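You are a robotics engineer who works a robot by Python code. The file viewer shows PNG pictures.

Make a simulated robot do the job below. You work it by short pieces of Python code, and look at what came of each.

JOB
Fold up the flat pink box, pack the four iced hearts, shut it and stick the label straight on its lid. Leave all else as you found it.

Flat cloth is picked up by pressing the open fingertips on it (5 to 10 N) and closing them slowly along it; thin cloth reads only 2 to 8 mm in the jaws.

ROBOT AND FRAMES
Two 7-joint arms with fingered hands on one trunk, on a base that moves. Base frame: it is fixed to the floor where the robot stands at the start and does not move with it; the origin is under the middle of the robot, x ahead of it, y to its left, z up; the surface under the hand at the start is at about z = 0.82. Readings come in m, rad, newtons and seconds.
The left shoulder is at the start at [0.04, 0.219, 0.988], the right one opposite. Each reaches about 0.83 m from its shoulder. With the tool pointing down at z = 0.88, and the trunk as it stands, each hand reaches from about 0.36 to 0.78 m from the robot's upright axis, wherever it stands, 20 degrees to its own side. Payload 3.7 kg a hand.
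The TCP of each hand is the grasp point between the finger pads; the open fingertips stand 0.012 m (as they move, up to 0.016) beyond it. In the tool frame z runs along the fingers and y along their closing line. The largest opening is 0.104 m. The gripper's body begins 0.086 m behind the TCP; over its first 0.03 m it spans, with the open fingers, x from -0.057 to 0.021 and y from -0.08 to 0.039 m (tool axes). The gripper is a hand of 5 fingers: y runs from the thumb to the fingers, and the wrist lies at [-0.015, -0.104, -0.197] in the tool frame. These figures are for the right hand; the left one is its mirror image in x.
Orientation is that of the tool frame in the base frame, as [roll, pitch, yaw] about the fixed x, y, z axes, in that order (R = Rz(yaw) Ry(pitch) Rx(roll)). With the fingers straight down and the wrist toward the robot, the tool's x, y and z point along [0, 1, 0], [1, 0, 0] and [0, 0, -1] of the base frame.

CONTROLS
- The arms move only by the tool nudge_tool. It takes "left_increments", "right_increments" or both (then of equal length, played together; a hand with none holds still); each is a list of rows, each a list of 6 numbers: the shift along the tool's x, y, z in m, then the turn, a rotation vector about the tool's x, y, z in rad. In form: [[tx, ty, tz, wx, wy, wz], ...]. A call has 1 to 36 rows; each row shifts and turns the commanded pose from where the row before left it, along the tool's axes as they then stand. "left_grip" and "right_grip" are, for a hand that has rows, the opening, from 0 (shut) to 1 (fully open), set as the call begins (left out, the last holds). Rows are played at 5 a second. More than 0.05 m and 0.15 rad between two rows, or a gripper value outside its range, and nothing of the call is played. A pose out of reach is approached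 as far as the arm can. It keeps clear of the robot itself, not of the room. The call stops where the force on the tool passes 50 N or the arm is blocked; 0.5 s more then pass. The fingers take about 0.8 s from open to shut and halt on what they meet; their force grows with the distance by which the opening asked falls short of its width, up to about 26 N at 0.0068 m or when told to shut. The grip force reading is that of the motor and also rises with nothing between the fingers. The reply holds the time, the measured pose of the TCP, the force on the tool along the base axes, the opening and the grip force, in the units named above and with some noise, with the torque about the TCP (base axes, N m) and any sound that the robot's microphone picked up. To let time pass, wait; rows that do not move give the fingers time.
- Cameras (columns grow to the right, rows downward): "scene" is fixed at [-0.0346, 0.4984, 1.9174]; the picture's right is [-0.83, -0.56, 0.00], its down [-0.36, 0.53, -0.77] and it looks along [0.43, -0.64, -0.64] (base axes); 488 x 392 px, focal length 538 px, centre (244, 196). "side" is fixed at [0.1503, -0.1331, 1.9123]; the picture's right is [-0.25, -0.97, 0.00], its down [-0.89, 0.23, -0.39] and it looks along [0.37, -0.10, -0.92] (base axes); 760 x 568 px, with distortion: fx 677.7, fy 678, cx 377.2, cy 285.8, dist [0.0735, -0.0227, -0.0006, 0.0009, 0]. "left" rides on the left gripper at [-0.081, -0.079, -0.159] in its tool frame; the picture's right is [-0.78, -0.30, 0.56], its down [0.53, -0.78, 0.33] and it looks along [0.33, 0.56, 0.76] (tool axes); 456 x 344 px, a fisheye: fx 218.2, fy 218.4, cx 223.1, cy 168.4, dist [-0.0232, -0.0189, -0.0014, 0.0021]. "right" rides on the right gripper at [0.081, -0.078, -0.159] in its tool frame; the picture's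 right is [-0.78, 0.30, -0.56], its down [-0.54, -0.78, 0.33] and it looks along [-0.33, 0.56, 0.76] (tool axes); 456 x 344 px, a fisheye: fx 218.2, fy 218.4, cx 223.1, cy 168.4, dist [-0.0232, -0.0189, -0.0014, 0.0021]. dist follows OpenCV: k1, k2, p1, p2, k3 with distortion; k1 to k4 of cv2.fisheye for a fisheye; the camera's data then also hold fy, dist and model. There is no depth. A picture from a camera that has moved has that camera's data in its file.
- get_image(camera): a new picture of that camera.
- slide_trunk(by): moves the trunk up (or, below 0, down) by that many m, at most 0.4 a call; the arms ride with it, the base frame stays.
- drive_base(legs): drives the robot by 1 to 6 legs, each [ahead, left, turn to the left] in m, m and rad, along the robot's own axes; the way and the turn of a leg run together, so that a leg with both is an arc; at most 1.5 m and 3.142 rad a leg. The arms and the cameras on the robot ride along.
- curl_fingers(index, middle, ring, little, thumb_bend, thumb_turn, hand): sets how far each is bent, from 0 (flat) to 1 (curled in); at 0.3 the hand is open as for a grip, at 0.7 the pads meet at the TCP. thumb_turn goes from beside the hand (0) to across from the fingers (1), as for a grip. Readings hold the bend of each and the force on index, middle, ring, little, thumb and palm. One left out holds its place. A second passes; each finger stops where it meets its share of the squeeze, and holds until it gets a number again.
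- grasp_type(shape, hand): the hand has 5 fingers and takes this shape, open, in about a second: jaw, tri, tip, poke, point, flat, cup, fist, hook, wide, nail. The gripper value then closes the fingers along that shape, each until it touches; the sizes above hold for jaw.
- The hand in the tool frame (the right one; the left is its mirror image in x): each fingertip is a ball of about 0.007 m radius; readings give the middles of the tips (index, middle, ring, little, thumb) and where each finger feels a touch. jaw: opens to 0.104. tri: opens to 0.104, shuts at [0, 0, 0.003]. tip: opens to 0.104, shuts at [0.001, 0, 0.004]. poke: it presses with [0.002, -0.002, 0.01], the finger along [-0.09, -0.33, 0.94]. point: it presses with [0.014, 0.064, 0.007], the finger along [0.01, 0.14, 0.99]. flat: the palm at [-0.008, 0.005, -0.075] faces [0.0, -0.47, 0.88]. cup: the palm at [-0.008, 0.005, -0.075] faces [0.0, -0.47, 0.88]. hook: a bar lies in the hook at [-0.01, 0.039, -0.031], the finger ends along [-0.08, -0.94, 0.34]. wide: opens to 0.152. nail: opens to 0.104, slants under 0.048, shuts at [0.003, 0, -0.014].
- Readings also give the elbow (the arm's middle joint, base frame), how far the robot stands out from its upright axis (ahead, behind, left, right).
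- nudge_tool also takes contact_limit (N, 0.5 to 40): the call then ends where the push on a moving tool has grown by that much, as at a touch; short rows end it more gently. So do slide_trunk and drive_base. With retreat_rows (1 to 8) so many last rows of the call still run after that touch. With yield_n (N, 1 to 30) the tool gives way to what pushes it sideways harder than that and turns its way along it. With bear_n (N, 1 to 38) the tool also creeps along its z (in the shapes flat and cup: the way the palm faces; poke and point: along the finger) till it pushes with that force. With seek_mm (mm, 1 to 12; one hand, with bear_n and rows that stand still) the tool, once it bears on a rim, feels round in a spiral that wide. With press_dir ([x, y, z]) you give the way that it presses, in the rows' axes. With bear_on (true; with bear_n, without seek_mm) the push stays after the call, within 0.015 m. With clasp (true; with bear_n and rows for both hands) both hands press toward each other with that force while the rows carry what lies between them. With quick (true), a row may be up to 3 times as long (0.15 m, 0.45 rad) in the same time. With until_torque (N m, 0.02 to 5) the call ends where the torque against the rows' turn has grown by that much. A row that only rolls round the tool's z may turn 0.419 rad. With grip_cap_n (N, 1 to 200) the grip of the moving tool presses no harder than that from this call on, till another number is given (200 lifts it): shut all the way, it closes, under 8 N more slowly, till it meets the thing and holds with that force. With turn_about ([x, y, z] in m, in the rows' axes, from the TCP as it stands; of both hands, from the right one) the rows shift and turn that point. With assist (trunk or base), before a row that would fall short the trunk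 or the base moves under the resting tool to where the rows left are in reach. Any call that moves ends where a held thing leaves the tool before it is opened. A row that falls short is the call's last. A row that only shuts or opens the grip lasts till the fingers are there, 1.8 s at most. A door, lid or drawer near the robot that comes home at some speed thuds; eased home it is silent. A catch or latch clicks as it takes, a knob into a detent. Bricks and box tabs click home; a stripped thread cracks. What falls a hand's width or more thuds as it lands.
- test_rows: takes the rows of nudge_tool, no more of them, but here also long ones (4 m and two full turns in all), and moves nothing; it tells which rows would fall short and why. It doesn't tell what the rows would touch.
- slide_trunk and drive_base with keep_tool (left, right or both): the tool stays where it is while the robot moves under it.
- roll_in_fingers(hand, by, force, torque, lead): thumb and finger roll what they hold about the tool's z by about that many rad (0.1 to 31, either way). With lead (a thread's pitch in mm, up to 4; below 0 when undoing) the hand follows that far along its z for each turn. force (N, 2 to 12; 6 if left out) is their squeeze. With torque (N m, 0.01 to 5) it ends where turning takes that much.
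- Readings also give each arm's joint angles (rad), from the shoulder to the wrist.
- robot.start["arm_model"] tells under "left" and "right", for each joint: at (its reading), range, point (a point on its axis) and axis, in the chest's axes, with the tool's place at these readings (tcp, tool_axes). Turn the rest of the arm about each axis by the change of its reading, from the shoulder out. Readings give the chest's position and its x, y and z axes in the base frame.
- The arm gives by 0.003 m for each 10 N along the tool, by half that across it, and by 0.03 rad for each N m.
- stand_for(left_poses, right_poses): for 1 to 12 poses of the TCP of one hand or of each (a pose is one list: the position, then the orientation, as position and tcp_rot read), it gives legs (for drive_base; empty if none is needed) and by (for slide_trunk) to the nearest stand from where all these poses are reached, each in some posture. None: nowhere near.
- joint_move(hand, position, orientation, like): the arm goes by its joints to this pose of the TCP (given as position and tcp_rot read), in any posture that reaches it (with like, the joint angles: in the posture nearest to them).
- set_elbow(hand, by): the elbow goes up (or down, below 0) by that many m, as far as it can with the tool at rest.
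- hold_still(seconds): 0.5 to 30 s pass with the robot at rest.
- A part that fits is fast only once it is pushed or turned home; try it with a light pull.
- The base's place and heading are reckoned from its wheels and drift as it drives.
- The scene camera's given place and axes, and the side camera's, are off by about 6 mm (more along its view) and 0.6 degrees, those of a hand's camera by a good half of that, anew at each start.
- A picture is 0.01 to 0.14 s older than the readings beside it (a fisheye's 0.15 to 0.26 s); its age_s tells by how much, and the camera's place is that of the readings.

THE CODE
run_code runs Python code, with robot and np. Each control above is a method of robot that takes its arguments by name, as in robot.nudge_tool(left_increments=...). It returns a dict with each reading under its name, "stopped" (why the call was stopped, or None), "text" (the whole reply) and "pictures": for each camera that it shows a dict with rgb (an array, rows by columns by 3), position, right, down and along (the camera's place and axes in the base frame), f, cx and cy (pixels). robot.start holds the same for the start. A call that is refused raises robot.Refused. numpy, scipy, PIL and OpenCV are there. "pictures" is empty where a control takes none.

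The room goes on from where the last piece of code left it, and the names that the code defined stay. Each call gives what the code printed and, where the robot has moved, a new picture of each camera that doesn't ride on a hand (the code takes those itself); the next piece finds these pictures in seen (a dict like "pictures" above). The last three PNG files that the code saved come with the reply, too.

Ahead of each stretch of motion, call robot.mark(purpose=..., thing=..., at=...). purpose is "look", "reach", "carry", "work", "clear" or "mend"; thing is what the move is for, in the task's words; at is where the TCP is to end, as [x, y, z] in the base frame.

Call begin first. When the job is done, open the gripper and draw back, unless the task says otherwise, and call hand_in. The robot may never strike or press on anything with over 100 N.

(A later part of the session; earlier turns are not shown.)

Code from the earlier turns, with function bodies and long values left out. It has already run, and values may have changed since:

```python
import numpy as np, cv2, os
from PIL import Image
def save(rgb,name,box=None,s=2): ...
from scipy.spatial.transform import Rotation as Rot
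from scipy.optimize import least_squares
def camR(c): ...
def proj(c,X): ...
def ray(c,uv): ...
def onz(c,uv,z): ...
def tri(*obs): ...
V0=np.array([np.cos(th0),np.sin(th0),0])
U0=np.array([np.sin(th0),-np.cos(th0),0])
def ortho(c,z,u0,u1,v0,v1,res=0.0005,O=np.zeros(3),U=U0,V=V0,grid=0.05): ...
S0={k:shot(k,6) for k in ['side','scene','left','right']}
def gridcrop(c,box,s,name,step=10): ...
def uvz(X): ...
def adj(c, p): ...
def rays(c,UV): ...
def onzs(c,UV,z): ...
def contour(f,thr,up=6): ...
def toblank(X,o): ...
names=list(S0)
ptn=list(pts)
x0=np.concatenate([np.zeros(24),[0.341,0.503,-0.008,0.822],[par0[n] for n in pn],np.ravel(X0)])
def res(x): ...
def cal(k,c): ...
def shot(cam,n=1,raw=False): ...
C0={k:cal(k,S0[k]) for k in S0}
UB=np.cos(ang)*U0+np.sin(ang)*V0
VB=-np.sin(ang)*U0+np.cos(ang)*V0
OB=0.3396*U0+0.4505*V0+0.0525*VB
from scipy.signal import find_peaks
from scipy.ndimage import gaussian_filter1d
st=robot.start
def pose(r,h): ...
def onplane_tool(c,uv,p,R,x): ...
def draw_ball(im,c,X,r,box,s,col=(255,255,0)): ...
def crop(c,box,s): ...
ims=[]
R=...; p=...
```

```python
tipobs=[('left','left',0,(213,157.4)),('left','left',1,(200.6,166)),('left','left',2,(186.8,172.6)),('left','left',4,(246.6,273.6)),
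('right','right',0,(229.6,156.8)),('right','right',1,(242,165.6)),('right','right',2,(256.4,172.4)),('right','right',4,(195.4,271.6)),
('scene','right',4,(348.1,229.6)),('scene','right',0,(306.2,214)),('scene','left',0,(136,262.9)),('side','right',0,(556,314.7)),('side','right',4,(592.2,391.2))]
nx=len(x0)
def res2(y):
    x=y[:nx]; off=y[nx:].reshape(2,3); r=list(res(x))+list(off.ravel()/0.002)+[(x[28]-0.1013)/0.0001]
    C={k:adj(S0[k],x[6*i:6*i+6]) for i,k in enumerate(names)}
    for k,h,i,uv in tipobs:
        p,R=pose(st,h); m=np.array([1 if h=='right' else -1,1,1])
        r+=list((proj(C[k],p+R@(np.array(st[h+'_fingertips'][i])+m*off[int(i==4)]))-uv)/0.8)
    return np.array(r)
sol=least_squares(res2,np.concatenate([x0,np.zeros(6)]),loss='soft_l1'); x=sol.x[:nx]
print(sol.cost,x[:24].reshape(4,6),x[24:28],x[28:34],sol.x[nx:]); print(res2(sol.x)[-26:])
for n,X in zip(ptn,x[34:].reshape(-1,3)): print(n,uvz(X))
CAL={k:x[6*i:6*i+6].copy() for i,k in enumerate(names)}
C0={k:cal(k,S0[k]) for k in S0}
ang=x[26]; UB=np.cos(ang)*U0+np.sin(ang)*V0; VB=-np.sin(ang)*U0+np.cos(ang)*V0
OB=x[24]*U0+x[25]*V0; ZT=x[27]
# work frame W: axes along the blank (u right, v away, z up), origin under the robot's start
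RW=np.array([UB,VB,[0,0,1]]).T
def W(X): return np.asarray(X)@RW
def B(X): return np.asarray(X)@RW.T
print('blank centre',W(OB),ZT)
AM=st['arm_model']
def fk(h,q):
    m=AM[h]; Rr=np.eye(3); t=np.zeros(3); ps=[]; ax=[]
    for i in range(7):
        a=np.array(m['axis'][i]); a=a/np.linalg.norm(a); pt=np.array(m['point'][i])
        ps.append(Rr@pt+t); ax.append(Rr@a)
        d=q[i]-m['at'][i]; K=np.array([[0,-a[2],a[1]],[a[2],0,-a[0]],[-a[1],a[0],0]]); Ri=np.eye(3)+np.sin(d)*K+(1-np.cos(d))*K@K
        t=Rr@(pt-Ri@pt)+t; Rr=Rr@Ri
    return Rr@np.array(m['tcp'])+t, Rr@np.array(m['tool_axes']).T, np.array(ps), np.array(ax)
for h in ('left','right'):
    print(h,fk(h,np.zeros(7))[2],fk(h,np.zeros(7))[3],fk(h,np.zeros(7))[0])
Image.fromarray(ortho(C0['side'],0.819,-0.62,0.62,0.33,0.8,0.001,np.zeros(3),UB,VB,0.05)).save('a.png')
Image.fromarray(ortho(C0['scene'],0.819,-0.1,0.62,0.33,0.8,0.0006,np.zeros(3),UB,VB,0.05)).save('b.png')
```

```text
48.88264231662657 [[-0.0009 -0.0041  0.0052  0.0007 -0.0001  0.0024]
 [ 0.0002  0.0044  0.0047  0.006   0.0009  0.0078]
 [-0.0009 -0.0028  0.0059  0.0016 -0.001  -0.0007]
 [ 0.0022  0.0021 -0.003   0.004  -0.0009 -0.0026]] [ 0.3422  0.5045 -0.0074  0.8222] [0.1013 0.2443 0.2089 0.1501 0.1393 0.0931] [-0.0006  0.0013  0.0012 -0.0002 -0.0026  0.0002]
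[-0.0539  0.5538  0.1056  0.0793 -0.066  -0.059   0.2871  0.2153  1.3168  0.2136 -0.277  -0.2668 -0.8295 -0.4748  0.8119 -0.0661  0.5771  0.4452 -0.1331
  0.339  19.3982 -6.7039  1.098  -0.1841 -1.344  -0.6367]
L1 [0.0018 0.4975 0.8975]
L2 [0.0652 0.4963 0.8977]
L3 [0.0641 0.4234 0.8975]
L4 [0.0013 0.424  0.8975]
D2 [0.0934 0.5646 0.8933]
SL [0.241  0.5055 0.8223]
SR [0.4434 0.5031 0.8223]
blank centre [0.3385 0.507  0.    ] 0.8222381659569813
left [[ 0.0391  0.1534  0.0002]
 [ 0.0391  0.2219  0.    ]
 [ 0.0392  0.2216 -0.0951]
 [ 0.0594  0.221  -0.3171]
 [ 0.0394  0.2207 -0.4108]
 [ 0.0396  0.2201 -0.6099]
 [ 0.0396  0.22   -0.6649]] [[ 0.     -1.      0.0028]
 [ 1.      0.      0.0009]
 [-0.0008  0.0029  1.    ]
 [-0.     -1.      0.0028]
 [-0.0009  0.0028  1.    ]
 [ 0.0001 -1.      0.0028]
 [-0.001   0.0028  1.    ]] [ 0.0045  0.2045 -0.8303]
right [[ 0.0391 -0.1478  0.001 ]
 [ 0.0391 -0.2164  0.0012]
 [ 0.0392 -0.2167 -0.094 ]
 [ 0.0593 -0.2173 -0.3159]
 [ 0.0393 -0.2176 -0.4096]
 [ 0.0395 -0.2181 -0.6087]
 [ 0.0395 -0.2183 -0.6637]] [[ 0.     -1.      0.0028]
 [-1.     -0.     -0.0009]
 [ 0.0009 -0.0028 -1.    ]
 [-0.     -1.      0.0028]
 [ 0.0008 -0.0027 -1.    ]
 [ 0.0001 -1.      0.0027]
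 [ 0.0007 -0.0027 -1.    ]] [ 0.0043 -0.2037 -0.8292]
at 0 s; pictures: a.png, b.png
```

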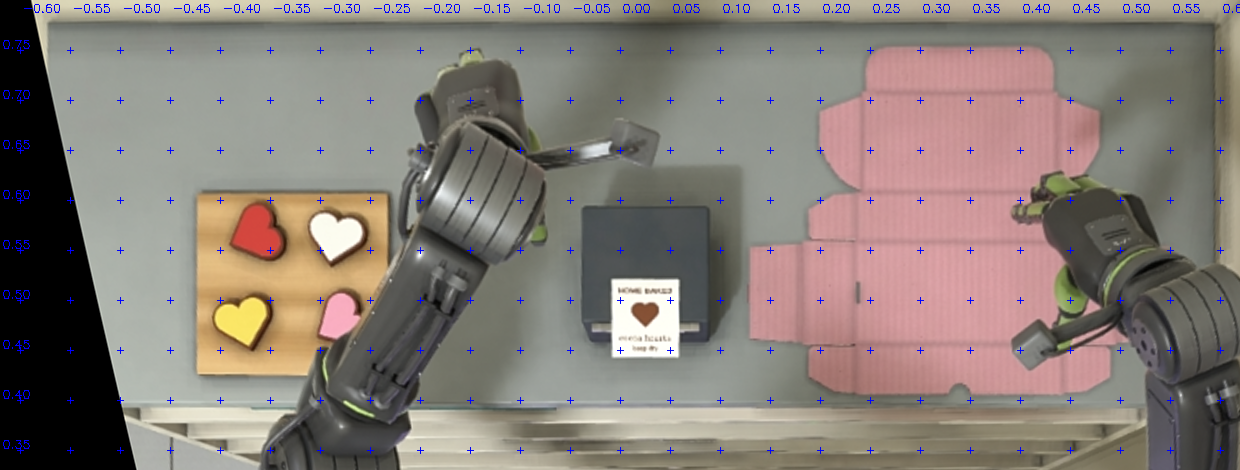

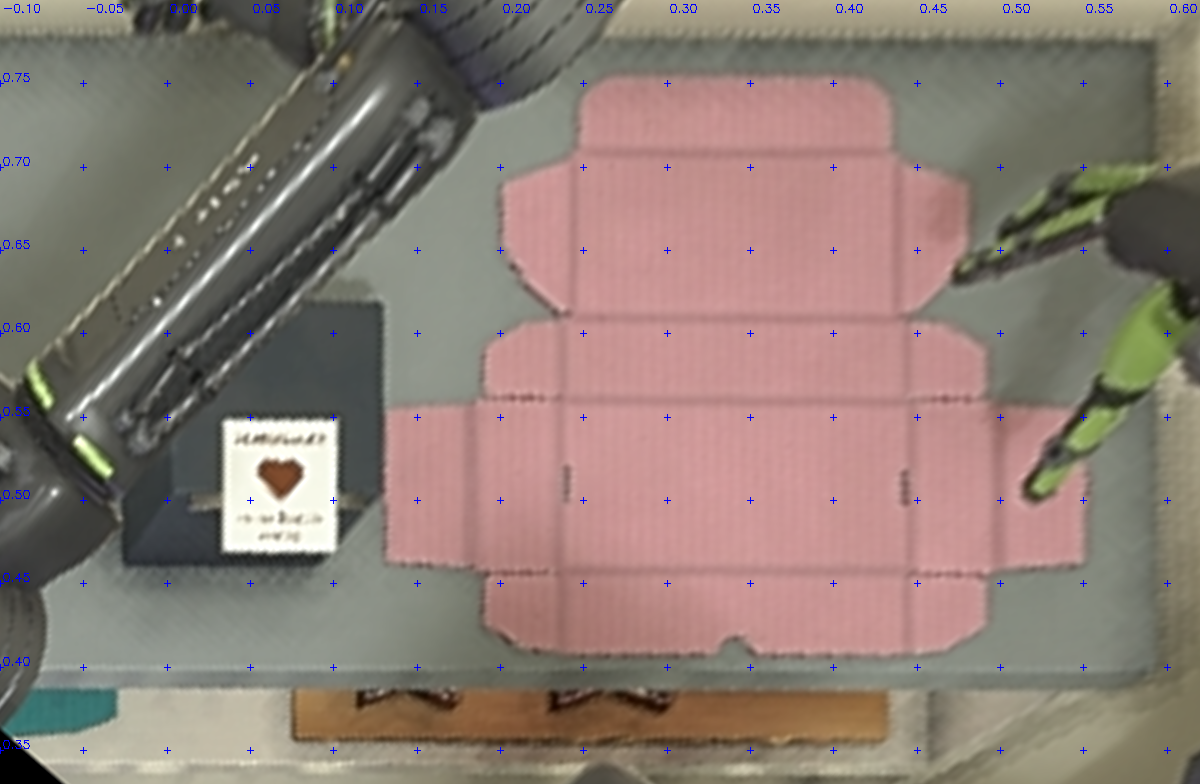

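```python
tipobs[10]=('scene','left',3,(136,262.9))
sol=least_squares(res2,sol.x,loss='soft_l1'); x=sol.x[:nx]
print(sol.cost,x[:24].reshape(4,6),x[24:28],x[28:34],sol.x[nx:]); print(res2(sol.x)[-26:])
CAL={k:x[6*i:6*i+6].copy() for i,k in enumerate(names)}
C0={k:cal(k,S0[k]) for k in S0}
OB=x[24]*U0+x[25]*V0; ZT=x[27]; print(W(OB),ZT)
for n,X in zip(ptn,x[34:].reshape(-1,3)): print(n,W(X))
RD=np.array([[-1,0,0],[0,1,0],[0,0,-1.]]).T   # tool axes in W, fingers down, wrist toward robot
def Rt(yaw=0,pitch=0,roll=0):
    # yaw: to the left; pitch: fingers swing toward tool y; roll: fingers swing toward the hand's right (u at yaw 0)
    return Rot.from_euler('z',yaw,degrees=True).as_matrix()@Rot.from_euler('y',-roll,degrees=True).as_matrix()@Rot.from_euler('x',pitch,degrees=True).as_matrix()@RD
def chestW(u,v,hd,z):  # hd: heading from +v, to the left, deg
    a=np.radians(hd); f=np.array([-np.sin(a),np.cos(a),0]); l=np.array([-np.cos(a),-np.sin(a),0])
    return np.array([u,v,z]),np.array([f,l,[0,0,1]]).T
def chest_of(r): return W(r['chest position']),RW.T@np.array(r['chest axes']).T
LIM=np.array(AM['left']['range'])
def swivel(ps):
    s,e,w=ps[1],ps[3],ps[5]; n=(w-s)/np.linalg.norm(w-s); d=np.array([0,0,-1.]); d=d-n*(d@n); d/=np.linalg.norm(d)+1e-9
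    o=np.cross(n,d); ee=e-s; return np.degrees(np.arctan2(ee@o,ee@d))*np.sign(s[1])
def ik(h,ch,p,R,q0,sw=None,it=40):
    pc=ch[1].T@(p-ch[0]); Rc=ch[1].T@R; q=np.array(q0,float)
    for _ in range(it):
        t,Rr,ps,ax=fk(h,q); e=np.concatenate([pc-t,0.3*Rot.from_matrix(Rc@Rr.T).as_rotvec()])
        J=np.vstack([np.cross(ax,t-ps).T,0.3*ax.T])
        if sw is not None:
            s0=swivel(ps); g=np.zeros(7)
            for i in range(4):
                ps2=ps.copy(); ps2[i+1:]+=1e-4*np.cross(ax[i],ps[i+1:]-ps[i]); g[i]=np.radians(swivel(ps2)-s0)/1e-4
            J=np.vstack([J,0.1*g]); e=np.append(e,0.1*np.radians(sw-s0))
        if np.linalg.norm(e)<2e-4: break
        dq=J.T@np.linalg.solve(J@J.T+1e-4*np.eye(len(e)),e); n=np.abs(dq).max()
        q=q+dq*min(1,0.4/n)
    return q,np.linalg.norm(e),ps@ch[1].T+ch[0]
def margin(q): return np.minimum(q-LIM[:,0],LIM[:,1]-q).min()
for h in ('left','right'): print(h,swivel(fk(h,st[h+'_joint angles'])[2]))
print(chest_of(st))
tests=[('left','hold0',(0.153,0.507,0.83),Rt(-10)),('left','hold1',(0.153,0.415,0.83),Rt(-10,12)),
('right','front0',(0.38,0.21,0.78),Rt(0)),('right','front1',(0.38,0.29,0.84),Rt(0)),
('right','hook0',(0.38,0.63,0.83),Rt(0)),('right','hook1',(0.38,0.42,0.96),Rt(0,20)),
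('right','rside',(0.49,0.3,0.8),Rt(5)),('left','lside',(0.1,0.34,0.81),Rt(-60)),('left','lpinch',(0.235,0.43,0.84),Rt(-90)),('left','rpinch',(0.40,0.43,0.84),Rt(-90)),
('left','behind',(0.2,0.5,0.86),Rt(-90)),('left','heart',(-0.37,0.57,0.84),Rt(0)),('left','place',(0.36,0.46,0.84),Rt(-45)),('right','mid',(0.3,0.42,0.83),Rt(40))]
Q0={'left':np.array([0.8,0.4,-0.3,1.3,0.3,-1.2,0.3]),'right':np.array([0.6,0.5,0.3,1.5,0.5,-1.2,0.0])}
for base in [(0.15,-0.08,-12,1.15),(0.1,-0.06,-22,1.15),(0.15,-0.08,-12,1.22)]:
    ch=chestW(*base); print(base)
    for h,nm,p,R in tests:
        out=[]
        for sw in (15,35,55):
            q,e,ps=ik(h,ch,np.array(p),R,Q0[h],sw); out.append('%s e%.3f m%.2f eu%.2f'%(sw,e,margin(q),ps[3][0]))
        print('  ',h,nm,out,q.round(1))
for v in (0.2,0.1,0,-0.1): print(v,proj(C0['scene'],B([0.592,v,1.0])),proj(C0['side'],B([0.592,v,1.0])))
```

```text
23.97637545512838 [[-0.0008 -0.0038  0.0058  0.0005 -0.0003  0.0017]
 [-0.0003  0.0045  0.0058  0.0054  0.0023  0.0065]
 [-0.0007 -0.0018  0.0057  0.0018 -0.0012 -0.    ]
 [ 0.0024  0.0026 -0.0022  0.0039 -0.0011 -0.0019]] [ 0.3423  0.5049 -0.0066  0.821 ] [0.1013 0.2448 0.2093 0.1504 0.1396 0.0933] [ 0.0002  0.0005 -0.     -0.0001 -0.0022  0.0004]
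[ 0.2074  0.2966  0.2177 -0.0668 -0.1161 -0.1212  0.3737  0.2856  1.3255 -0.0806 -0.1346 -0.437  -0.5247 -0.5454  0.8372 -0.0529  0.5866  0.2296  0.2966
  0.0606  0.3634  0.6525  1.0823  0.4119 -1.4432 -0.7905]
[0.3385 0.5074 0.    ] 0.820990454878682
L1 [-0.0025  0.498   0.896 ]
L2 [0.0611 0.4972 0.8961]
L3 [0.0606 0.4242 0.8959]
L4 [-0.0024  0.4243  0.8959]
D2 [0.0888 0.5658 0.8921]
SL [0.2371 0.5078 0.821 ]
SR [0.4399 0.507  0.821 ]
left 48.37079744305157
right 47.145839900957455
(array([0.0031, 0.0026, 0.9882]), array([[-0.2575, -0.9663,  0.0024],
       [ 0.9663, -0.2575,  0.0017],
       [-0.001 ,  0.0028,  1.    ]]))
(0.15, -0.08, -12, 1.15)
   left hold0 ['15 e0.000 m0.47 eu-0.03', '35 e0.000 m0.53 eu-0.09', '55 e0.000 m0.61 eu-0.13'] [ 0.9  0.4 -1.   1.6  0.4 -1.4  0.9]
   left hold1 ['15 e0.000 m0.48 eu-0.07', '35 e0.000 m0.48 eu-0.13', '55 e0.000 m0.48 eu-0.17'] [ 0.7  0.5 -1.1  2.   0.1 -1.5  1.2]
   right front0 ['15 e0.000 m0.12 eu0.43', '35 e0.000 m0.12 eu0.52', '55 e0.000 m0.12 eu0.60'] [ 0.1  0.8 -0.7  2.4  0.2 -1.3  0.8]
   right front1 ['15 e0.000 m0.25 eu0.44', '35 e0.000 m0.25 eu0.53', '55 e0.000 m0.25 eu0.60'] [ 0.5  0.7 -0.8  2.3  0.5 -1.5  0.8]
   right hook0 ['15 e0.190 m0.04 eu0.40', '35 e0.191 m0.03 eu0.40', '55 e0.225 m0.02 eu0.40'] [ 1.4 -0.  -2.5  0.2  2.4 -0.7  0.2]
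   right hook1 ['15 e0.000 m0.44 eu0.45', '35 e0.000 m0.44 eu0.53', '55 e0.000 m0.44 eu0.59'] [ 0.8  0.6 -0.8  2.1  0.4 -1.3  0.8]
   right rside ['15 e0.000 m0.47 eu0.46', '35 e0.000 m0.47 eu0.54', '55 e0.000 m0.47 eu0.60'] [ 0.2  0.8 -0.3  2.   0.7 -1.2  0.3]
   left lside ['15 e0.000 m0.37 eu-0.11', '35 e0.000 m0.40 eu-0.19', '55 e0.000 m0.40 eu-0.24'] [ 0.4  0.8 -0.7  2.1  0.9 -1.2  0. ]
   left lpinch ['15 e0.000 m0.37 eu-0.02', '35 e0.000 m0.56 eu-0.07', '55 e0.000 m0.78 eu-0.10'] [ 1.   0.4 -1.   1.4  1.3 -1.2 -0.6]
   left rpinch ['15 e0.000 m0.11 eu0.09', '35 e0.000 m0.21 eu0.07', '55 e0.000 m0.29 eu0.05'] [ 1.2 -0.1 -1.1  0.8  1.3 -1.1 -0.6]
   left behind ['15 e0.000 m0.38 eu-0.02', '35 e0.000 m0.54 eu-0.06', '55 e0.000 m0.72 eu-0.09'] [ 1.1  0.3 -0.9  1.1  1.4 -1.3 -0.8]
   left heart ['15 e0.000 m0.78 eu-0.24', '35 e0.000 m0.78 eu-0.27', '55 e0.000 m0.78 eu-0.29'] [ 0.7  1.  -0.3  0.8  1.1 -1.  -0.3]
   left place ['15 e0.000 m0.19 eu0.07', '35 e0.000 m0.33 eu0.03', '55 e0.000 m0.43 eu0.01'] [ 1.1  0.  -1.1  1.2  0.7 -1.1  0.5]
   right mid ['15 e0.000 m0.48 eu0.43', '35 e0.000 m0.65 eu0.49', '55 e0.000 m0.85 eu0.54'] [ 0.9  0.5 -0.9  1.6  1.  -1.2 -0. ]
(0.1, -0.06, -22, 1.15)
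   left hold0 ['15 e0.000 m0.40 eu-0.06', '35 e0.000 m0.42 eu-0.11', '55 e0.000 m0.49 eu-0.15'] [ 0.8  0.5 -0.9  1.7  0.4 -1.5  1. ]
   left hold1 ['15 e0.000 m0.39 eu-0.10', '35 e0.000 m0.37 eu-0.15', '55 e0.000 m0.34 eu-0.17'] [ 0.6  0.6 -1.1  2.1  0.  -1.7  1.3]
   right front0 ['15 e0.000 m0.21 eu0.37', '35 e0.000 m0.20 eu0.46', '55 e0.000 m0.21 eu0.54'] [ 0.1  0.8 -0.6  2.3  0.4 -1.2  0.6]
   right front1 ['15 e0.000 m0.33 eu0.40', '35 e0.000 m0.35 eu0.48', '55 e0.000 m0.35 eu0.55'] [ 0.6  0.7 -0.8  2.2  0.6 -1.4  0.6]
   right hook0 ['15 e0.259 m-0.05 eu0.38', '35 e0.260 m-0.05 eu0.39', '55 e0.252 m0.06 eu0.41'] [ 1.3 -0.1 -2.3  0.1  2.2 -0.8  0.1]
   right hook1 ['15 e0.000 m0.52 eu0.42', '35 e0.000 m0.54 eu0.49', '55 e0.000 m0.54 eu0.55'] [ 0.9  0.6 -0.8  2.   0.5 -1.2  0.7]
   right rside ['15 e0.000 m0.48 eu0.43', '35 e0.000 m0.64 eu0.49', '55 e0.000 m0.64 eu0.56'] [ 0.4  0.8 -0.5  1.9  0.8 -1.2  0.1]
   left lside ['15 e0.000 m0.25 eu-0.15', '35 e0.000 m0.25 eu-0.22', '55 e0.000 m0.25 eu-0.27'] [ 0.3  0.8 -0.6  2.3  0.7 -1.2  0.3]
   left lpinch ['15 e0.000 m0.37 eu-0.04', '35 e0.000 m0.57 eu-0.09', '55 e0.000 m0.79 eu-0.13'] [ 0.9  0.5 -0.9  1.6  1.2 -1.2 -0.4]
   left rpinch ['15 e0.000 m0.20 eu0.07', '35 e0.000 m0.33 eu0.05', '55 e0.000 m0.42 eu0.03'] [ 1.1  0.  -1.1  1.   1.2 -1.1 -0.4]
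   left behind ['15 e0.000 m0.35 eu-0.05', '35 e0.000 m0.53 eu-0.10', '55 e0.000 m0.74 eu-0.13'] [ 1.   0.5 -0.9  1.4  1.3 -1.3 -0.6]
   left heart ['15 e0.000 m0.60 eu-0.26', '35 e0.000 m0.74 eu-0.31', '55 e0.000 m0.91 eu-0.34'] [-0.   1.   0.4  1.3  1.  -1.1 -0.1]
   left place ['15 e0.000 m0.25 eu0.05', '35 e0.000 m0.41 eu0.02', '55 e0.000 m0.52 eu-0.01'] [ 1.   0.1 -1.1  1.3  0.6 -1.2  0.6]
   right mid ['15 e0.000 m0.43 eu0.39', '35 e0.000 m0.62 eu0.45', '55 e0.000 m0.77 eu0.50'] [ 0.9  0.4 -1.   1.5  1.1 -1.1 -0.2]
(0.15, -0.08, -12, 1.22)
   left hold0 ['15 e0.000 m0.47 eu-0.04', '35 e0.000 m0.67 eu-0.09', '55 e0.000 m0.78 eu-0.12'] [ 0.8  0.4 -1.   1.5  0.4 -1.2  0.9]
   left hold1 ['15 e0.000 m0.56 eu-0.08', '35 e0.000 m0.62 eu-0.14', '55 e0.000 m0.62 eu-0.17'] [ 0.6  0.5 -1.1  1.9 -0.  -1.3  1.2]
   right front0 ['15 e0.000 m0.31 eu0.43', '35 e0.000 m0.31 eu0.51', '55 e0.000 m0.31 eu0.58'] [-0.   0.8 -0.7  2.2  0.1 -1.1  0.8]
   right front1 ['15 e0.000 m0.38 eu0.44', '35 e0.000 m0.38 eu0.52', '55 e0.000 m0.38 eu0.59'] [ 0.3  0.7 -0.8  2.1  0.3 -1.3  0.8]
   right hook0 ['15 e0.240 m-0.03 eu0.40', '35 e0.237 m-0.04 eu0.41', '55 e0.156 m-2.43 eu0.39'] [ 1.1 -0.3 -5.   0.3  5.1 -0.7 -0.3]
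   right hook1 ['15 e0.000 m0.50 eu0.44', '35 e0.000 m0.50 eu0.52', '55 e0.000 m0.50 eu0.58'] [ 0.7  0.6 -0.8  2.   0.3 -1.2  0.8]
   right rside ['15 e0.000 m0.62 eu0.44', '35 e0.000 m0.62 eu0.52', '55 e0.000 m0.62 eu0.59'] [ 0.1  0.7 -0.4  1.9  0.6 -1.   0.2]
   left lside ['15 e0.000 m0.54 eu-0.11', '35 e0.000 m0.54 eu-0.18', '55 e0.000 m0.54 eu-0.24'] [ 0.3  0.7 -0.7  2.   0.8 -1.  -0.1]
   left lpinch ['15 e0.000 m0.44 eu-0.02', '35 e0.000 m0.61 eu-0.07', '55 e0.000 m0.74 eu-0.10'] [ 0.9  0.3 -1.   1.3  1.3 -1.1 -0.7]
   left rpinch ['15 e0.000 m0.09 eu0.10', '35 e0.000 m0.17 eu0.08', '55 e0.000 m0.22 eu0.07'] [ 1.1 -0.2 -1.2  0.6  1.4 -1.  -0.8]
   left behind ['15 e0.000 m0.46 eu-0.02', '35 e0.000 m0.60 eu-0.06', '55 e0.000 m0.71 eu-0.08'] [ 1.   0.3 -1.   1.   1.4 -1.2 -1. ]
   left heart ['15 e0.000 m0.58 eu-0.23', '35 e0.000 m0.58 eu-0.25', '55 e0.000 m0.58 eu-0.27'] [ 0.7  0.9 -0.3  0.6  1.2 -0.9 -0.5]
   left place ['15 e0.000 m0.19 eu0.06', '35 e0.000 m0.32 eu0.03', '55 e0.000 m0.40 eu0.01'] [ 1.   0.  -1.2  1.1  0.6 -1.   0.4]
   right mid ['15 e0.000 m0.48 eu0.42', '35 e0.000 m0.68 eu0.48', '55 e0.000 m0.83 eu0.53'] [ 0.8  0.4 -1.   1.5  0.9 -1.  -0.1]
0.2 [471.8976 229.2986] [786.9161 566.3625]
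0.1 [510.0937 251.4014] [808.5986 662.0429]
0 [551.9511 275.6228] [832.8693 768.9066]
-0.1 [598.0229 302.2829] [859.5179 888.1809]
at 0 s; pictures: none, as the robot has not moved
```

```python
for base in [(0.05,0.04,-22,1.17),(0.05,0.03,-20,1.15)]:
    ch=chestW(*base); print(base)
    for h,nm,p,R in tests:
        out=[]
        for sw in (25,48):
            q,e,ps=ik(h,ch,np.array(p),R,Q0[h],sw); out.append('%s e%.3f m%.2f eu%.2f'%(sw,e,margin(q),ps[3][0]))
        print('  ',h,nm,out,q.round(1))
def poseW(r,h):
    p,R=pose(r,h); return W(p),RW.T@R
for h in ('left','right'):
    p,R=poseW(st,h); q=st[h+'_joint angles']
    for s in np.linspace(0,1,5):
        ch=chestW(0.003+0.047*s,0.003+0.032*s,14.9-35.9*s,1.16); q,e,ps=ik(h,ch,p,R,q,48); print(h,s,round(e,4),round(margin(q),2),ps[3],q.round(2))
for uv in [(332,312),(437,301),(455,345),(345,350)]:
    X=W(onz(C0['scene'],uv,1.40)); Y=Rot.from_euler('z',-36,degrees=True).apply(X)+[0.05,0.035,0.17]; print(X,proj(C0['scene'],B(Y)))
```

```text
(0.05, 0.04, -22, 1.17)
   left hold0 ['25 e0.000 m0.28 eu-0.12', '48 e0.000 m0.29 eu-0.16'] [ 0.7  0.4 -1.   1.9  0.2 -1.7  1.2]
   left hold1 ['25 e0.000 m0.21 eu-0.15', '48 e0.000 m0.10 eu-0.16'] [ 0.6  0.4 -1.3  2.1 -0.2 -1.9  1.4]
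   right front0 ['25 e0.000 m0.11 eu0.28', '48 e0.000 m0.11 eu0.37'] [-0.6  0.5  0.1  2.4  0.6 -1.1 -0. ]
   right front1 ['25 e0.000 m0.14 eu0.37', '48 e0.000 m0.14 eu0.46'] [-0.1  0.7 -0.2  2.4  0.6 -1.4  0.3]
   right hook0 ['25 e0.000 m0.47 eu0.37', '48 e0.000 m0.60 eu0.41'] [ 1.   0.2 -0.9  0.9  0.7 -1.   0.1]
   right hook1 ['25 e0.000 m0.25 eu0.42', '48 e0.000 m0.25 eu0.50'] [ 0.4  0.7 -0.4  2.3  0.6 -1.2  0.4]
   right rside ['25 e0.000 m0.52 eu0.39', '48 e0.000 m0.52 eu0.46'] [-0.1  0.7  0.1  2.   0.9 -1.2 -0.2]
   left lside ['25 e0.000 m0.11 eu-0.25', '48 e0.000 m0.11 eu-0.28'] [ 0.3  0.7 -1.   2.4  0.3 -1.4  0.6]
   left lpinch ['25 e0.000 m0.51 eu-0.11', '48 e0.000 m0.74 eu-0.15'] [ 0.8  0.4 -1.   1.8  0.9 -1.3 -0.1]
   left rpinch ['25 e0.000 m0.17 eu0.03', '48 e0.000 m0.29 eu0.01'] [ 1.  -0.1 -1.1  1.1  0.9 -1.1 -0.2]
   left behind ['25 e0.000 m0.46 eu-0.12', '48 e0.000 m0.71 eu-0.16'] [ 0.8  0.4 -0.8  1.7  1.1 -1.3 -0.3]
   left heart ['25 e0.000 m0.54 eu-0.31', '48 e0.000 m0.72 eu-0.37'] [-0.4  0.7  0.8  1.8  0.8 -1.3  0. ]
   left place ['25 e0.000 m0.22 eu0.01', '48 e0.000 m0.35 eu-0.01'] [ 0.9 -0.  -1.2  1.4  0.4 -1.3  0.8]
   right mid ['25 e0.000 m0.47 eu0.40', '48 e0.000 m0.66 eu0.47'] [ 0.6  0.6 -0.7  1.9  1.  -1.3 -0.3]
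(0.05, 0.03, -20, 1.15)
   left hold0 ['25 e0.000 m0.25 eu-0.12', '48 e0.000 m0.28 eu-0.16'] [ 0.7  0.3 -1.   1.9  0.2 -1.7  1.2]
   left hold1 ['25 e0.000 m0.19 eu-0.14', '48 e0.000 m0.09 eu-0.16'] [ 0.7  0.3 -1.3  2.1 -0.1 -1.9  1.4]
   right front0 ['25 e0.000 m0.06 eu0.29', '48 e0.000 m0.06 eu0.38'] [-0.5  0.6  0.1  2.5  0.6 -1.2 -0. ]
   right front1 ['25 e0.000 m0.11 eu0.38', '48 e0.000 m0.11 eu0.47'] [-0.   0.7 -0.1  2.4  0.6 -1.4  0.3]
   right hook0 ['25 e0.000 m0.49 eu0.38', '48 e0.000 m0.63 eu0.42'] [ 1.   0.2 -0.8  0.9  0.7 -1.   0.1]
   right hook1 ['25 e0.000 m0.24 eu0.43', '48 e0.000 m0.24 eu0.51'] [ 0.5  0.8 -0.4  2.3  0.6 -1.3  0.5]
   right rside ['25 e0.000 m0.48 eu0.40', '48 e0.000 m0.48 eu0.47'] [-0.1  0.7  0.1  2.   0.9 -1.3 -0.2]
   left lside ['25 e0.000 m0.11 eu-0.23', '48 e0.000 m0.11 eu-0.27'] [ 0.4  0.6 -1.   2.4  0.4 -1.4  0.5]
   left lpinch ['25 e0.000 m0.48 eu-0.10', '48 e0.000 m0.71 eu-0.14'] [ 0.8  0.3 -1.   1.7  1.  -1.3 -0.1]
   left rpinch ['25 e0.000 m0.12 eu0.03', '48 e0.000 m0.24 eu0.01'] [ 1.  -0.2 -1.1  1.1  1.  -1.1 -0.2]
   left behind ['25 e0.000 m0.43 eu-0.11', '48 e0.000 m0.68 eu-0.16'] [ 0.9  0.4 -0.8  1.6  1.1 -1.3 -0.4]
   left heart ['25 e0.000 m0.50 eu-0.32', '48 e0.000 m0.72 eu-0.38'] [-0.3  0.8  0.7  1.8  0.8 -1.3  0.1]
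   left place ['25 e0.000 m0.18 eu0.01', '48 e0.000 m0.31 eu-0.01'] [ 1.  -0.1 -1.1  1.3  0.4 -1.3  0.8]
   right mid ['25 e0.000 m0.43 eu0.40', '48 e0.000 m0.64 eu0.48'] [ 0.6  0.6 -0.7  1.9  1.  -1.3 -0.3]
left 0.0 0.0 0.14 [-0.2489  0.2908  1.0828] [ 1.28 -0.12 -0.91  1.39  0.44 -1.87  0.97]
left 0.25 0.0 0.01 [-0.2587  0.3266  1.066 ] [ 1.23  0.1  -0.86  1.62  0.47 -1.99  1.03]
left 0.5 0.0 -0.1 [-0.263   0.3606  1.0526] [ 1.17  0.32 -0.78  1.83  0.5  -2.11  1.09]
left 0.75 0.0 -0.2 [-0.2634  0.3917  1.0424] [ 1.08  0.53 -0.66  2.02  0.56 -2.21  1.14]
left 1.0 0.0 -0.29 [-0.2615  0.4184  1.0355] [ 0.96  0.74 -0.48  2.2   0.64 -2.29  1.19]
right 0.0 0.0 0.46 [0.469  0.1453 0.996 ] [-0.22  0.98  0.74  2.01  1.15 -1.55  0.01]
right 0.25 0.0 0.46 [0.4874 0.1486 0.9976] [ 0.18  0.99  0.28  1.98  1.09 -1.54  0.07]
right 0.5 0.0 0.47 [0.4988 0.1498 1.0009] [ 0.53  0.91 -0.13  1.93  1.05 -1.53  0.11]
right 0.75 0.0 0.49 [0.5039 0.1482 1.0058] [ 0.77  0.76 -0.43  1.85  1.01 -1.52  0.12]
right 1.0 0.0 0.52 [0.5032 0.144  1.0122] [ 0.92  0.59 -0.63  1.76  0.99 -1.49  0.11]
[-0.1253  0.0716  1.4   ] [353.1142 121.6542]
[-0.0173  0.0001  1.4   ] [465.2422 151.9445]
[-0.0557 -0.0488  1.4   ] [448.0116 181.1604]
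[-0.1534  0.0271  1.4   ] [337.9383 143.8964]
at 0 s; pictures: none, as the robot has not moved
```

```python
lib = r'''
from scipy.spatial.transform import Slerp
from scipy.interpolate import PchipInterpolator
TZ=0.8195   # counter top
TH=0.0015
EDGE=0.397
def mir(P): return [(-a,b) for a,b in P][::-1]
ear=[(0.1037,0.053),(0.146,0.054),(0.1506,0.058),(0.1506,0.084),(0.126,0.0985),(0.1037,0.100)]
earf=[(a,-b) for a,b in ear][::-1]
outer=[(0.1055,-0.052),(0.157,-0.052),(0.157,0.052),(0.1055,0.052)]
spine=[(0.157,-0.05),(0.1606,-0.05),(0.1606,0.05),(0.157,0.05)]
inner=[(0.1606,-0.0497),(0.2095,-0.046),(0.2095,0.046),(0.1606,0.0497)]
wing=[(0.097,0.102),(0.111,0.1085),(0.123,0.119),(0.133,0.132),(0.1397,0.146),(0.1397,0.182),(0.097,0.197)]
tuck=[(-0.0933,0.2003),(0.0933,0.2003),(0.0933,0.227),(0.088,0.240),(0.075,0.2452),(-0.075,0.2452),(-0.088,0.240),(-0.0933,0.227)]
def rect(a,b0,b1): return [(-a,b0),(a,b0),(a,b1),(-a,b1)]
PAN={'base':(None,None,None,rect(0.1055,-0.0515,0.0515)),
 'F':('base',(0,-0.0515),(-1,0),rect(0.1037,-0.1013,-0.0515)),
 'K':('base',(0,0.0515),(1,0),rect(0.1037,0.0515,0.1008)),
 'lid':('K',(0,0.1008),(1,0),rect(0.097,0.1008,0.2003)),
 'tuck':('lid',(0,0.2003),(1,0),tuck)}
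for s,n in ((1,'R'),(-1,'L')):
    f=(lambda P:P) if s>0 else mir
    PAN['eF'+n]=('F',(s*0.1037,0),(0,-s),f(earf)); PAN['eK'+n]=('K',(s*0.1037,0),(0,-s),f(ear))
    PAN['w'+n]=('lid',(s*0.097,0),(0,-s),f(wing)); PAN['o'+n]=('base',(s*0.1055,0),(0,-s),f(outer))
    PAN['s'+n]=('o'+n,(s*0.157,0),(0,-s),f(spine)); PAN['i'+n]=('s'+n,(s*0.1606,0),(0,-s),f(inner))
def boxT(S):
    T={}
    R=Rot.from_euler('z',S.get('yaw',0),degrees=True).as_matrix()@Rot.from_euler('x',S.get('tilt',0),degrees=True).as_matrix()@Rot.from_euler('y',S.get('bank',0),degrees=True).as_matrix()
    T['base']=(R,np.array([S['u'],S['v'],S.get('z',TZ+TH/2)]))
    for n,(par,pt,ax,poly) in PAN.items():
        if par is None: continue
        Rl=Rot.from_rotvec(np.radians(S.get(n,0))*np.array([ax[0],ax[1],0.])).as_matrix(); c=np.array([pt[0],pt[1],0.])
        Rp,tp=T[par]; T[n]=(Rp@Rl,Rp@(c-Rl@c)+tp)
    return T
def bp(S,n,a,b,off=0.):
    R,t=boxT(S)[n]; return R@np.array([a,b,off])+t
def polydist(Q,poly):
    P=np.array(poly); A=P; Bq=np.roll(P,-1,0); d=Bq-A
    w=Q[:,None,:2]-A[None]; t=np.clip((w*d).sum(2)/(d*d).sum(1),0,1); dd=np.linalg.norm(w-t[...,None]*d,axis=2).min(1)
    cr=d[None,:,0]*w[...,1]-d[None,:,1]*w[...,0]; ins=(cr>=0).all(1)|(cr<=0).all(1)
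    return np.hypot(np.where(ins,0,dd),Q[:,2])
def caps(a,b,ra,rb,nm,step=0.005):
    a=np.array(a,float); b=np.array(b,float); n=max(2,int(np.linalg.norm(b-a)/step)+1)
    return [(a+(b-a)*t,ra+(rb-ra)*t,nm) for t in np.linspace(0,1,n)]
MCP=np.array([[0.010,0.026,-0.066],[-0.010,0.032,-0.066],[-0.029,0.028,-0.068],[-0.046,0.021,-0.074]])
FL=[(0.046,0.044),(0.050,0.046),(0.047,0.044),(0.042,0.036)]
FN=['index','middle','ring','little']
def knee(m,t,l1,l2,sgn):
    d=t-m; L=np.linalg.norm(d); n=d/L; L=min(L,l1+l2-1e-6); x=(l1*l1-l2*l2+L*L)/(2*L); y=np.sqrt(max(l1*l1-x*x,0))
    o=np.cross([1,0,0],n); o/=np.linalg.norm(o); return m+n*x-sgn*o*y
def hand(h,tips):
    tips=np.array(tips,float).copy()
    if h=='left': tips[:,0]*=-1
    S=[]
    for i in range(4):
        k=knee(MCP[i],tips[i],*FL[i],1); S+=caps(MCP[i],k,0.010,0.009,FN[i]+'1')+caps(k,tips[i],0.009,0.007,FN[i])
    c=np.array([0.002,-0.027,-0.085]); k=c+(tips[4]-c)*0.48
    L=np.linalg.norm(tips[4]-c)
    if L<0.092: k=knee(c,tips[4],0.046,0.047,-1)
    S+=caps(c,k,0.018,0.012,'thumb1')+caps(k,tips[4],0.010,0.007,'thumb')
    for xx in (0.006,-0.016,-0.040): S+=caps([xx,0.02,-0.076],[xx*0.6-0.006,-0.035,-0.112],0.016,0.022,'palm',0.01)
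    S+=caps([-0.015,-0.055,-0.13],[-0.015,-0.085,-0.172],0.036,0.038,'flange',0.02)
    S+=[(np.array([-0.015,-0.104,-0.197]),0.064,'wrist')]
    S+=caps([0.02,-0.075,-0.155],[0.085,-0.085,-0.168],0.008,0.008,'cam',0.01)+[(np.array([0.085,-0.085,-0.168]),0.022,'cam')]
    P=np.array([s[0] for s in S]); 
    if h=='left': P[:,0]*=-1
    return P,np.array([s[1] for s in S]),np.array([s[2] for s in S])
def jawtips(h,g):
    o=np.array([[0.006,0.058,0.003],[-0.011,0.059,0.004],[-0.028,0.06,0],[-0.043,0.057,-0.019],[0,-0.059,0.002]])
    c=np.array([[0.006,0.007,0.004],[-0.011,0.007,0.004],[-0.027,0.008,0],[-0.042,0.01,-0.012],[0,-0.008,0.003]])
    t=c+(o-c)*g
    if h=='left': t[:,0]*=-1
    return t
ROOM={'counter':([-0.57,EDGE,0.0],[0.6,0.8,TZ]),'wallR':([0.590,-2,0],[1,2,2.5]),'wallB':([-2,0.775,0],[2,1,2.5]),
 'ledge':([-0.24,0.63,1.10],[0.26,0.8,1.6]),'disp':([-0.032,0.455,0.8],[0.089,0.567,0.893]),'label':([-0.003,0.423,0.893],[0.062,0.5,0.897]),
 'board':([-0.425,0.425,0.8],[-0.23,0.61,0.832])}
def boxdist(P,lo,hi):
    q=np.maximum(np.array(lo)-P,P-np.array(hi)); return np.linalg.norm(np.maximum(q,0),axis=1)+np.minimum(q.max(1),0)
def clear(H,p,R,S=None,thr=0.01,other=None):
    P=H[0]@R.T+p; out={}
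    def add(n,d):
        for part in set(H[2][d<thr]): out[(n,str(part))]=d[H[2]==part].min()
    for n,(lo,hi) in ROOM.items(): add(n,boxdist(P,lo,hi)-H[1])
    if S is not None:
        for n,(Rp,tp) in boxT(S).items(): add(n,polydist((P-tp)@Rp,PAN[n][3])-H[1]-TH/2)
    if other is not None:
        H2,p2,R2=other; P2=H2[0]@R2.T+p2
        d=(np.linalg.norm(P[:,None]-P2[None],axis=2)-H2[1][None]).min(1)-H[1]; add('other',d-0.015)
    return out
def fmt(o): return ' '.join('%s/%s:%.0f'%(k[0],k[1],v*1000) for k,v in sorted(o.items()))
def spline(keys,vmax=0.035,wmax=0.12,n=None,ease=True):
    ps=np.array([k[0] for k in keys],float); R0=Rot.from_matrix(keys[0][1])
    rv=np.array([(Rot.from_matrix(k[1])*R0.inv()).as_rotvec() for k in keys])
    vm=[k[2] if len(k)>2 else vmax for k in keys[1:]]
    d=np.maximum(np.linalg.norm(np.diff(ps,axis=0),axis=1)/vm,np.linalg.norm(np.diff(rv,axis=0),axis=1)/wmax)+1e-6
    s=np.concatenate([[0],np.cumsum(d)]); f=PchipInterpolator(s,np.hstack([ps,rv]))
    N=n or max(1,int(np.ceil(s[-1]+(1 if ease else 0))))
    while True:
        w=np.ones(N)
        if ease and N>2: w[0]=w[-1]=0.5
        y=f(np.cumsum(w)/w.sum()*s[-1]); out=[(a[:3],(Rot.from_rotvec(a[3:])*R0).as_matrix()) for a in y]
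        r=np.array(torows(keys[0],out))
        if np.linalg.norm(r[:,:3],axis=1).max()<0.0495 and np.linalg.norm(r[:,3:],axis=1).max()<0.148: return out
        N+=1
def torows(start,path):
    p,R=start[0],start[1]; rows=[]
    for q,Q in path:
        rows.append([float(v) for v in np.concatenate([R.T@(q-p),Rot.from_matrix(R.T@Q).as_rotvec()])]); p,R=q,Q
    return rows
def ypr(R):
    M=R@RD.T; a=Rot.from_matrix(M).as_euler('ZYX',degrees=True); return np.array([a[0],a[2],-a[1]])
def poseW(r,h):
    p,R=pose(r,h); return W(p)+ODO[:3],RW.T@R
def report(r,hs=('left','right')):
    global last
    last=r
    print('t=%.1f stopped=%s'%(r['time_s'],r['stopped']))
    for h in hs:
        p,R=poseW(r,h); q=np.array(r[h+'_joint angles'])
        print(' ',h,'p',p,'ypr',ypr(R).round(1),'dcmd',((p-CMD[h][0])*1000).round(1),'F',W(r[h+'_contact_force']).round(1),'w',r[h+'_gripper_width'],'ff',r[h+'_finger forces'],'elb',W(r[h+'_elbow']).round(3),'m%.2f sw%.0f'%(margin(q),swivel(fk(h,q)[2])))
    known=('time_s','left_','right_','trunk travel','robot x','stands out','chest')
    ex=[l for l in r['text'].split('\n') if not l.startswith(known) or 'touch' in l]
    if ex: print('  >',' | '.join(ex))
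def anchor(*hs):
    for h in hs: CMD[h]=poseW(last,h)
def go(left=None,right=None,lg=None,rg=None,quiet=False,**kw):
    paths={h:list(v) for h,v in (('left',left),('right',right)) if v is not None}
    N=max(len(v) for v in paths.values())
    for h in paths: paths[h]+=[paths[h][-1]]*(N-len(paths[h]))
    for i in range(0,N,36):
        a={h+'_increments':torows(CMD[h],v[i:i+36]) for h,v in paths.items()}
        if lg is not None and i==0: a['left_grip']=lg
        if rg is not None and i==0: a['right_grip']=rg
        r=robot.nudge_tool(**a,**kw)
        for h,v in paths.items(): CMD[h]=v[min(i+35,N-1)]
        if r['stopped']: break
    report(r,tuple(paths) if quiet else ('left','right'))
    if r['stopped'] or kw.get('bear_n') or kw.get('yield_n'): anchor(*paths)
    return r
def test(**paths):
    r=robot.test_rows(**{h+'_increments':torows(CMD[h],v[:36]) for h,v in paths.items()}); print('test:',r['text'])
def armcheck(h,path,ch=None,sw=None):
    ch=ch or chest_of(last); q=np.array(last[h+'_joint angles']); sw=sw or swivel(fk(h,q)[2]); m=9; eu=-9; em=0
    for p,R in path:
        q,e,ps=ik(h,ch,p,R,q,sw); m=min(m,margin(q)); eu=max(eu,ps[3][0]); em=max(em,e)
    print(h,'ik err %.3f margin %.2f elbow u max %.3f'%(em,m,eu),q.round(2))
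def sweep(H,path,S=None,thr=0.01,other=None):
    o={}
    for i,(p,R) in enumerate(path):
        for k,v in clear(H,p,R,S,thr,other).items():
            if k not in o or v<o[k][0]: o[k]=(v,i)
    print('clear(%d rows):'%len(path),' '.join('%s/%s:%.0f@%d'%(k[0],k[1],v[0]*1000,v[1]) for k,v in sorted(o.items())))
def mark(purpose,thing,p): robot.mark(purpose=purpose,thing=thing,at=[float(v) for v in B(np.asarray(p)-ODO[:3])])
def drawbox(im,c,S,box,s,col=(0,255,255),only=None):
    for n,(R,t) in boxT(S).items():
        if only and n not in only: continue
        P=np.array(PAN[n][3]); Q=np.vstack([np.linspace(P[i],P[(i+1)%len(P)],8) for i in range(len(P))])
        X=np.c_[Q,np.zeros(len(Q))]@R.T+t; uv=(proj(c,B(X))-box[:2])*s-0.5
        cv2.polylines(im,[(uv*16).round().astype(np.int32)],True,col,1,cv2.LINE_AA,4)
'''
exec(lib); ODO=np.zeros(3)
last=st; CMD={h:poseW(st,h) for h in ('left','right')}
BX=dict(u=0.3385,v=0.5074,yaw=0.04)
im=crop(C0['right'],(0,60,456,344),2.6); drawbox(im,C0['right'],BX,(0,60),2.6)
H=hand('right',st['right_fingertips']); p,R=pose(st,'right')
for X,rr,nm in zip(*H):
    if nm not in('cam','wrist','flange'): draw_ball(im,C0['right'],p+R@X,rr,(0,60),2.6)
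Image.fromarray(im).save('a.png')
im=crop(C0['scene'],(220,140,420,330),5); drawbox(im,C0['scene'],BX,(220,140),5)
for X,rr,nm in zip(*H): draw_ball(im,C0['scene'],p+R@X,rr,(220,140),5)
Image.fromarray(im).save('b.png')
print(ypr(CMD['left'][1]),ypr(Rt(20,10,5)))
pathL=spline([CMD['left'],(np.array([0.155,0.505,0.915]),Rt(-10))])
sweep(hand('left',jawtips('left',1)),pathL,BX,0.03,(H,*CMD['right']))
armcheck('left',pathL,chestW(0.003,0.003,14.9,1.148))
for s in np.linspace(0,1,4): armcheck('left',pathL[-1:],chestW(0.003+0.057*s,0.003,14.9-35*s,1.148)); armcheck('right',[CMD['right']],chestW(0.003+0.057*s,0.003,14.9-35*s,1.148))
```

```text
[14.936  -0.034  -0.1146] [20. 10.  5.]
clear(9 rows): ledge/index:26@0 ledge/index1:26@0 ledge/middle:24@0 ledge/middle1:24@0 ledge/ring:27@0 ledge/ring1:27@0
left ik err 0.000 margin -0.09 elbow u max -0.125 [ 1.12 -0.49 -1.17  1.07  0.39 -1.47  0.89]
left ik err 0.000 margin -0.09 elbow u max -0.125 [ 1.12 -0.49 -1.17  1.08  0.39 -1.47  0.89]
right ik err 0.000 margin 0.43 elbow u max 0.470 [-0.19  0.99  0.75  2.    1.16 -1.58  0.02]
left ik err 0.000 margin 0.20 elbow u max -0.136 [ 1.08 -0.2  -1.11  1.38  0.37 -1.62  0.97]
right ik err 0.000 margin 0.44 elbow u max 0.493 [ 0.38  0.97  0.08  1.94  1.08 -1.57  0.09]
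left ik err 0.000 margin 0.25 elbow u max -0.139 [ 1.02  0.08 -1.02  1.65  0.37 -1.76  1.04]
right ik err 0.000 margin 0.47 elbow u max 0.503 [ 0.78  0.78 -0.39  1.81  1.01 -1.54  0.12]
left ik err 0.000 margin 0.13 elbow u max -0.135 [ 0.92  0.34 -0.89  1.9   0.38 -1.88  1.09]
right ik err 0.000 margin 0.51 elbow u max 0.501 [ 1.    0.53 -0.66  1.65  0.97 -1.49  0.11]
at 0 s; pictures: a.png, b.png
```

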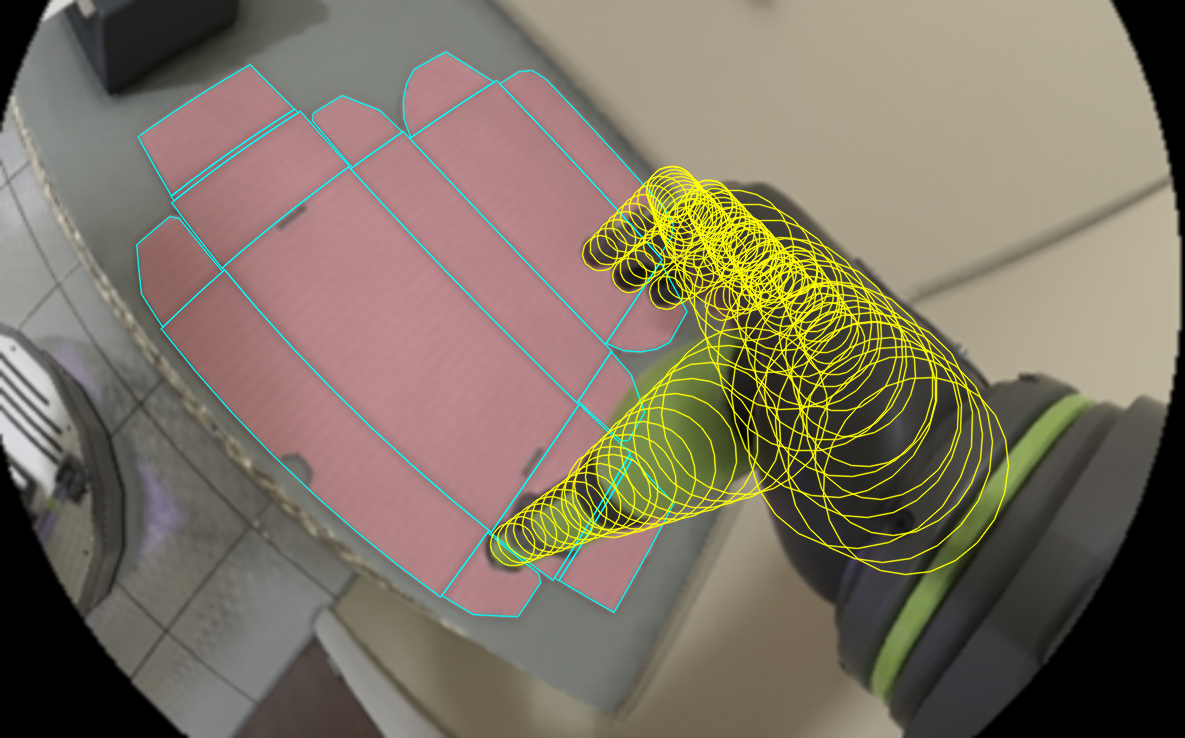

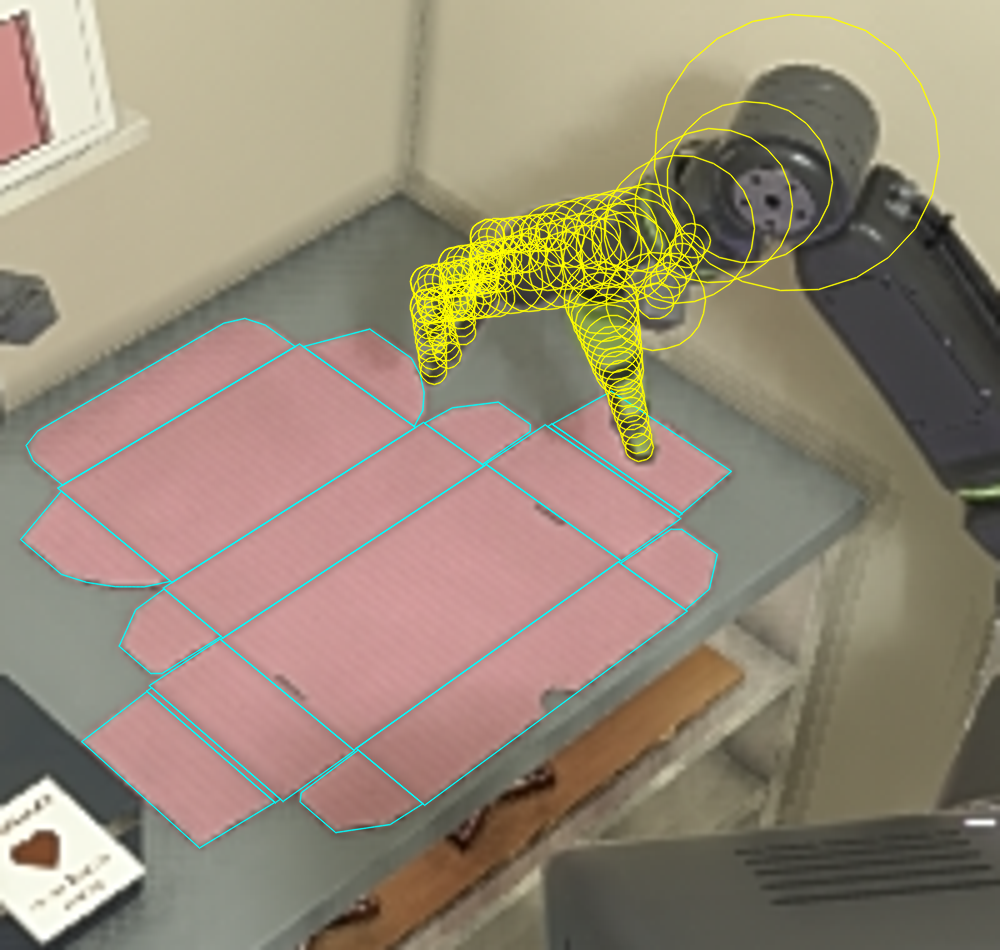

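```python
lib=lib.replace("FL=[(0.046,0.044),(0.050,0.046),(0.047,0.044),(0.042,0.036)]","FL=[(0.043,0.037),(0.047,0.041),(0.045,0.039),(0.040,0.032)]").replace("0.064,'wrist'","0.058,'wrist'")
exec(lib)
for tgt in [(np.array([0.11,0.50,0.93]),Rt(-20)),(np.array([0.12,0.50,0.93]),Rt(-20,5))]:
    pathL=spline([CMD['left'],(np.array([0.03,0.51,0.975]),Rt(-5)),tgt])
    sweep(hand('left',jawtips('left',0.6)),pathL,BX,0.03,(H,*CMD['right']))
    armcheck('left',pathL,chestW(0.003,0.003,14.9,1.148))
    for s in np.linspace(0,1,4): armcheck('left',pathL[-1:],chestW(0.003+0.057*s,0.003,14.9-35*s,1.148))
```

```text
clear(8 rows): disp/thumb:28@7
left ik err 0.000 margin 0.09 elbow u max -0.180 [ 1.11 -0.31 -1.12  1.31  0.51 -1.48  0.7 ]
left ik err 0.000 margin 0.09 elbow u max -0.180 [ 1.11 -0.31 -1.12  1.31  0.51 -1.48  0.7 ]
left ik err 0.000 margin 0.37 elbow u max -0.188 [ 1.06 -0.04 -1.05  1.57  0.5  -1.61  0.79]
left ik err 0.000 margin 0.28 elbow u max -0.190 [ 0.99  0.23 -0.94  1.82  0.5  -1.73  0.86]
left ik err 0.000 margin 0.18 elbow u max -0.186 [ 0.85  0.49 -0.77  2.05  0.51 -1.82  0.9 ]
clear(8 rows): disp/thumb:29@7
left ik err 0.000 margin 0.10 elbow u max -0.182 [ 1.08 -0.3  -1.15  1.37  0.43 -1.44  0.75]
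left ik err 0.000 margin 0.10 elbow u max -0.182 [ 1.08 -0.3  -1.15  1.37  0.43 -1.44  0.75]
left ik err 0.000 margin 0.37 elbow u max -0.189 [ 1.03 -0.03 -1.07  1.62  0.41 -1.57  0.82]
left ik err 0.000 margin 0.32 elbow u max -0.189 [ 0.96  0.23 -0.96  1.86  0.4  -1.68  0.88]
left ik err 0.000 margin 0.22 elbow u max -0.184 [ 0.83  0.48 -0.8   2.09  0.41 -1.78  0.92]
at 0 s; pictures: none, as the robot has not moved
```

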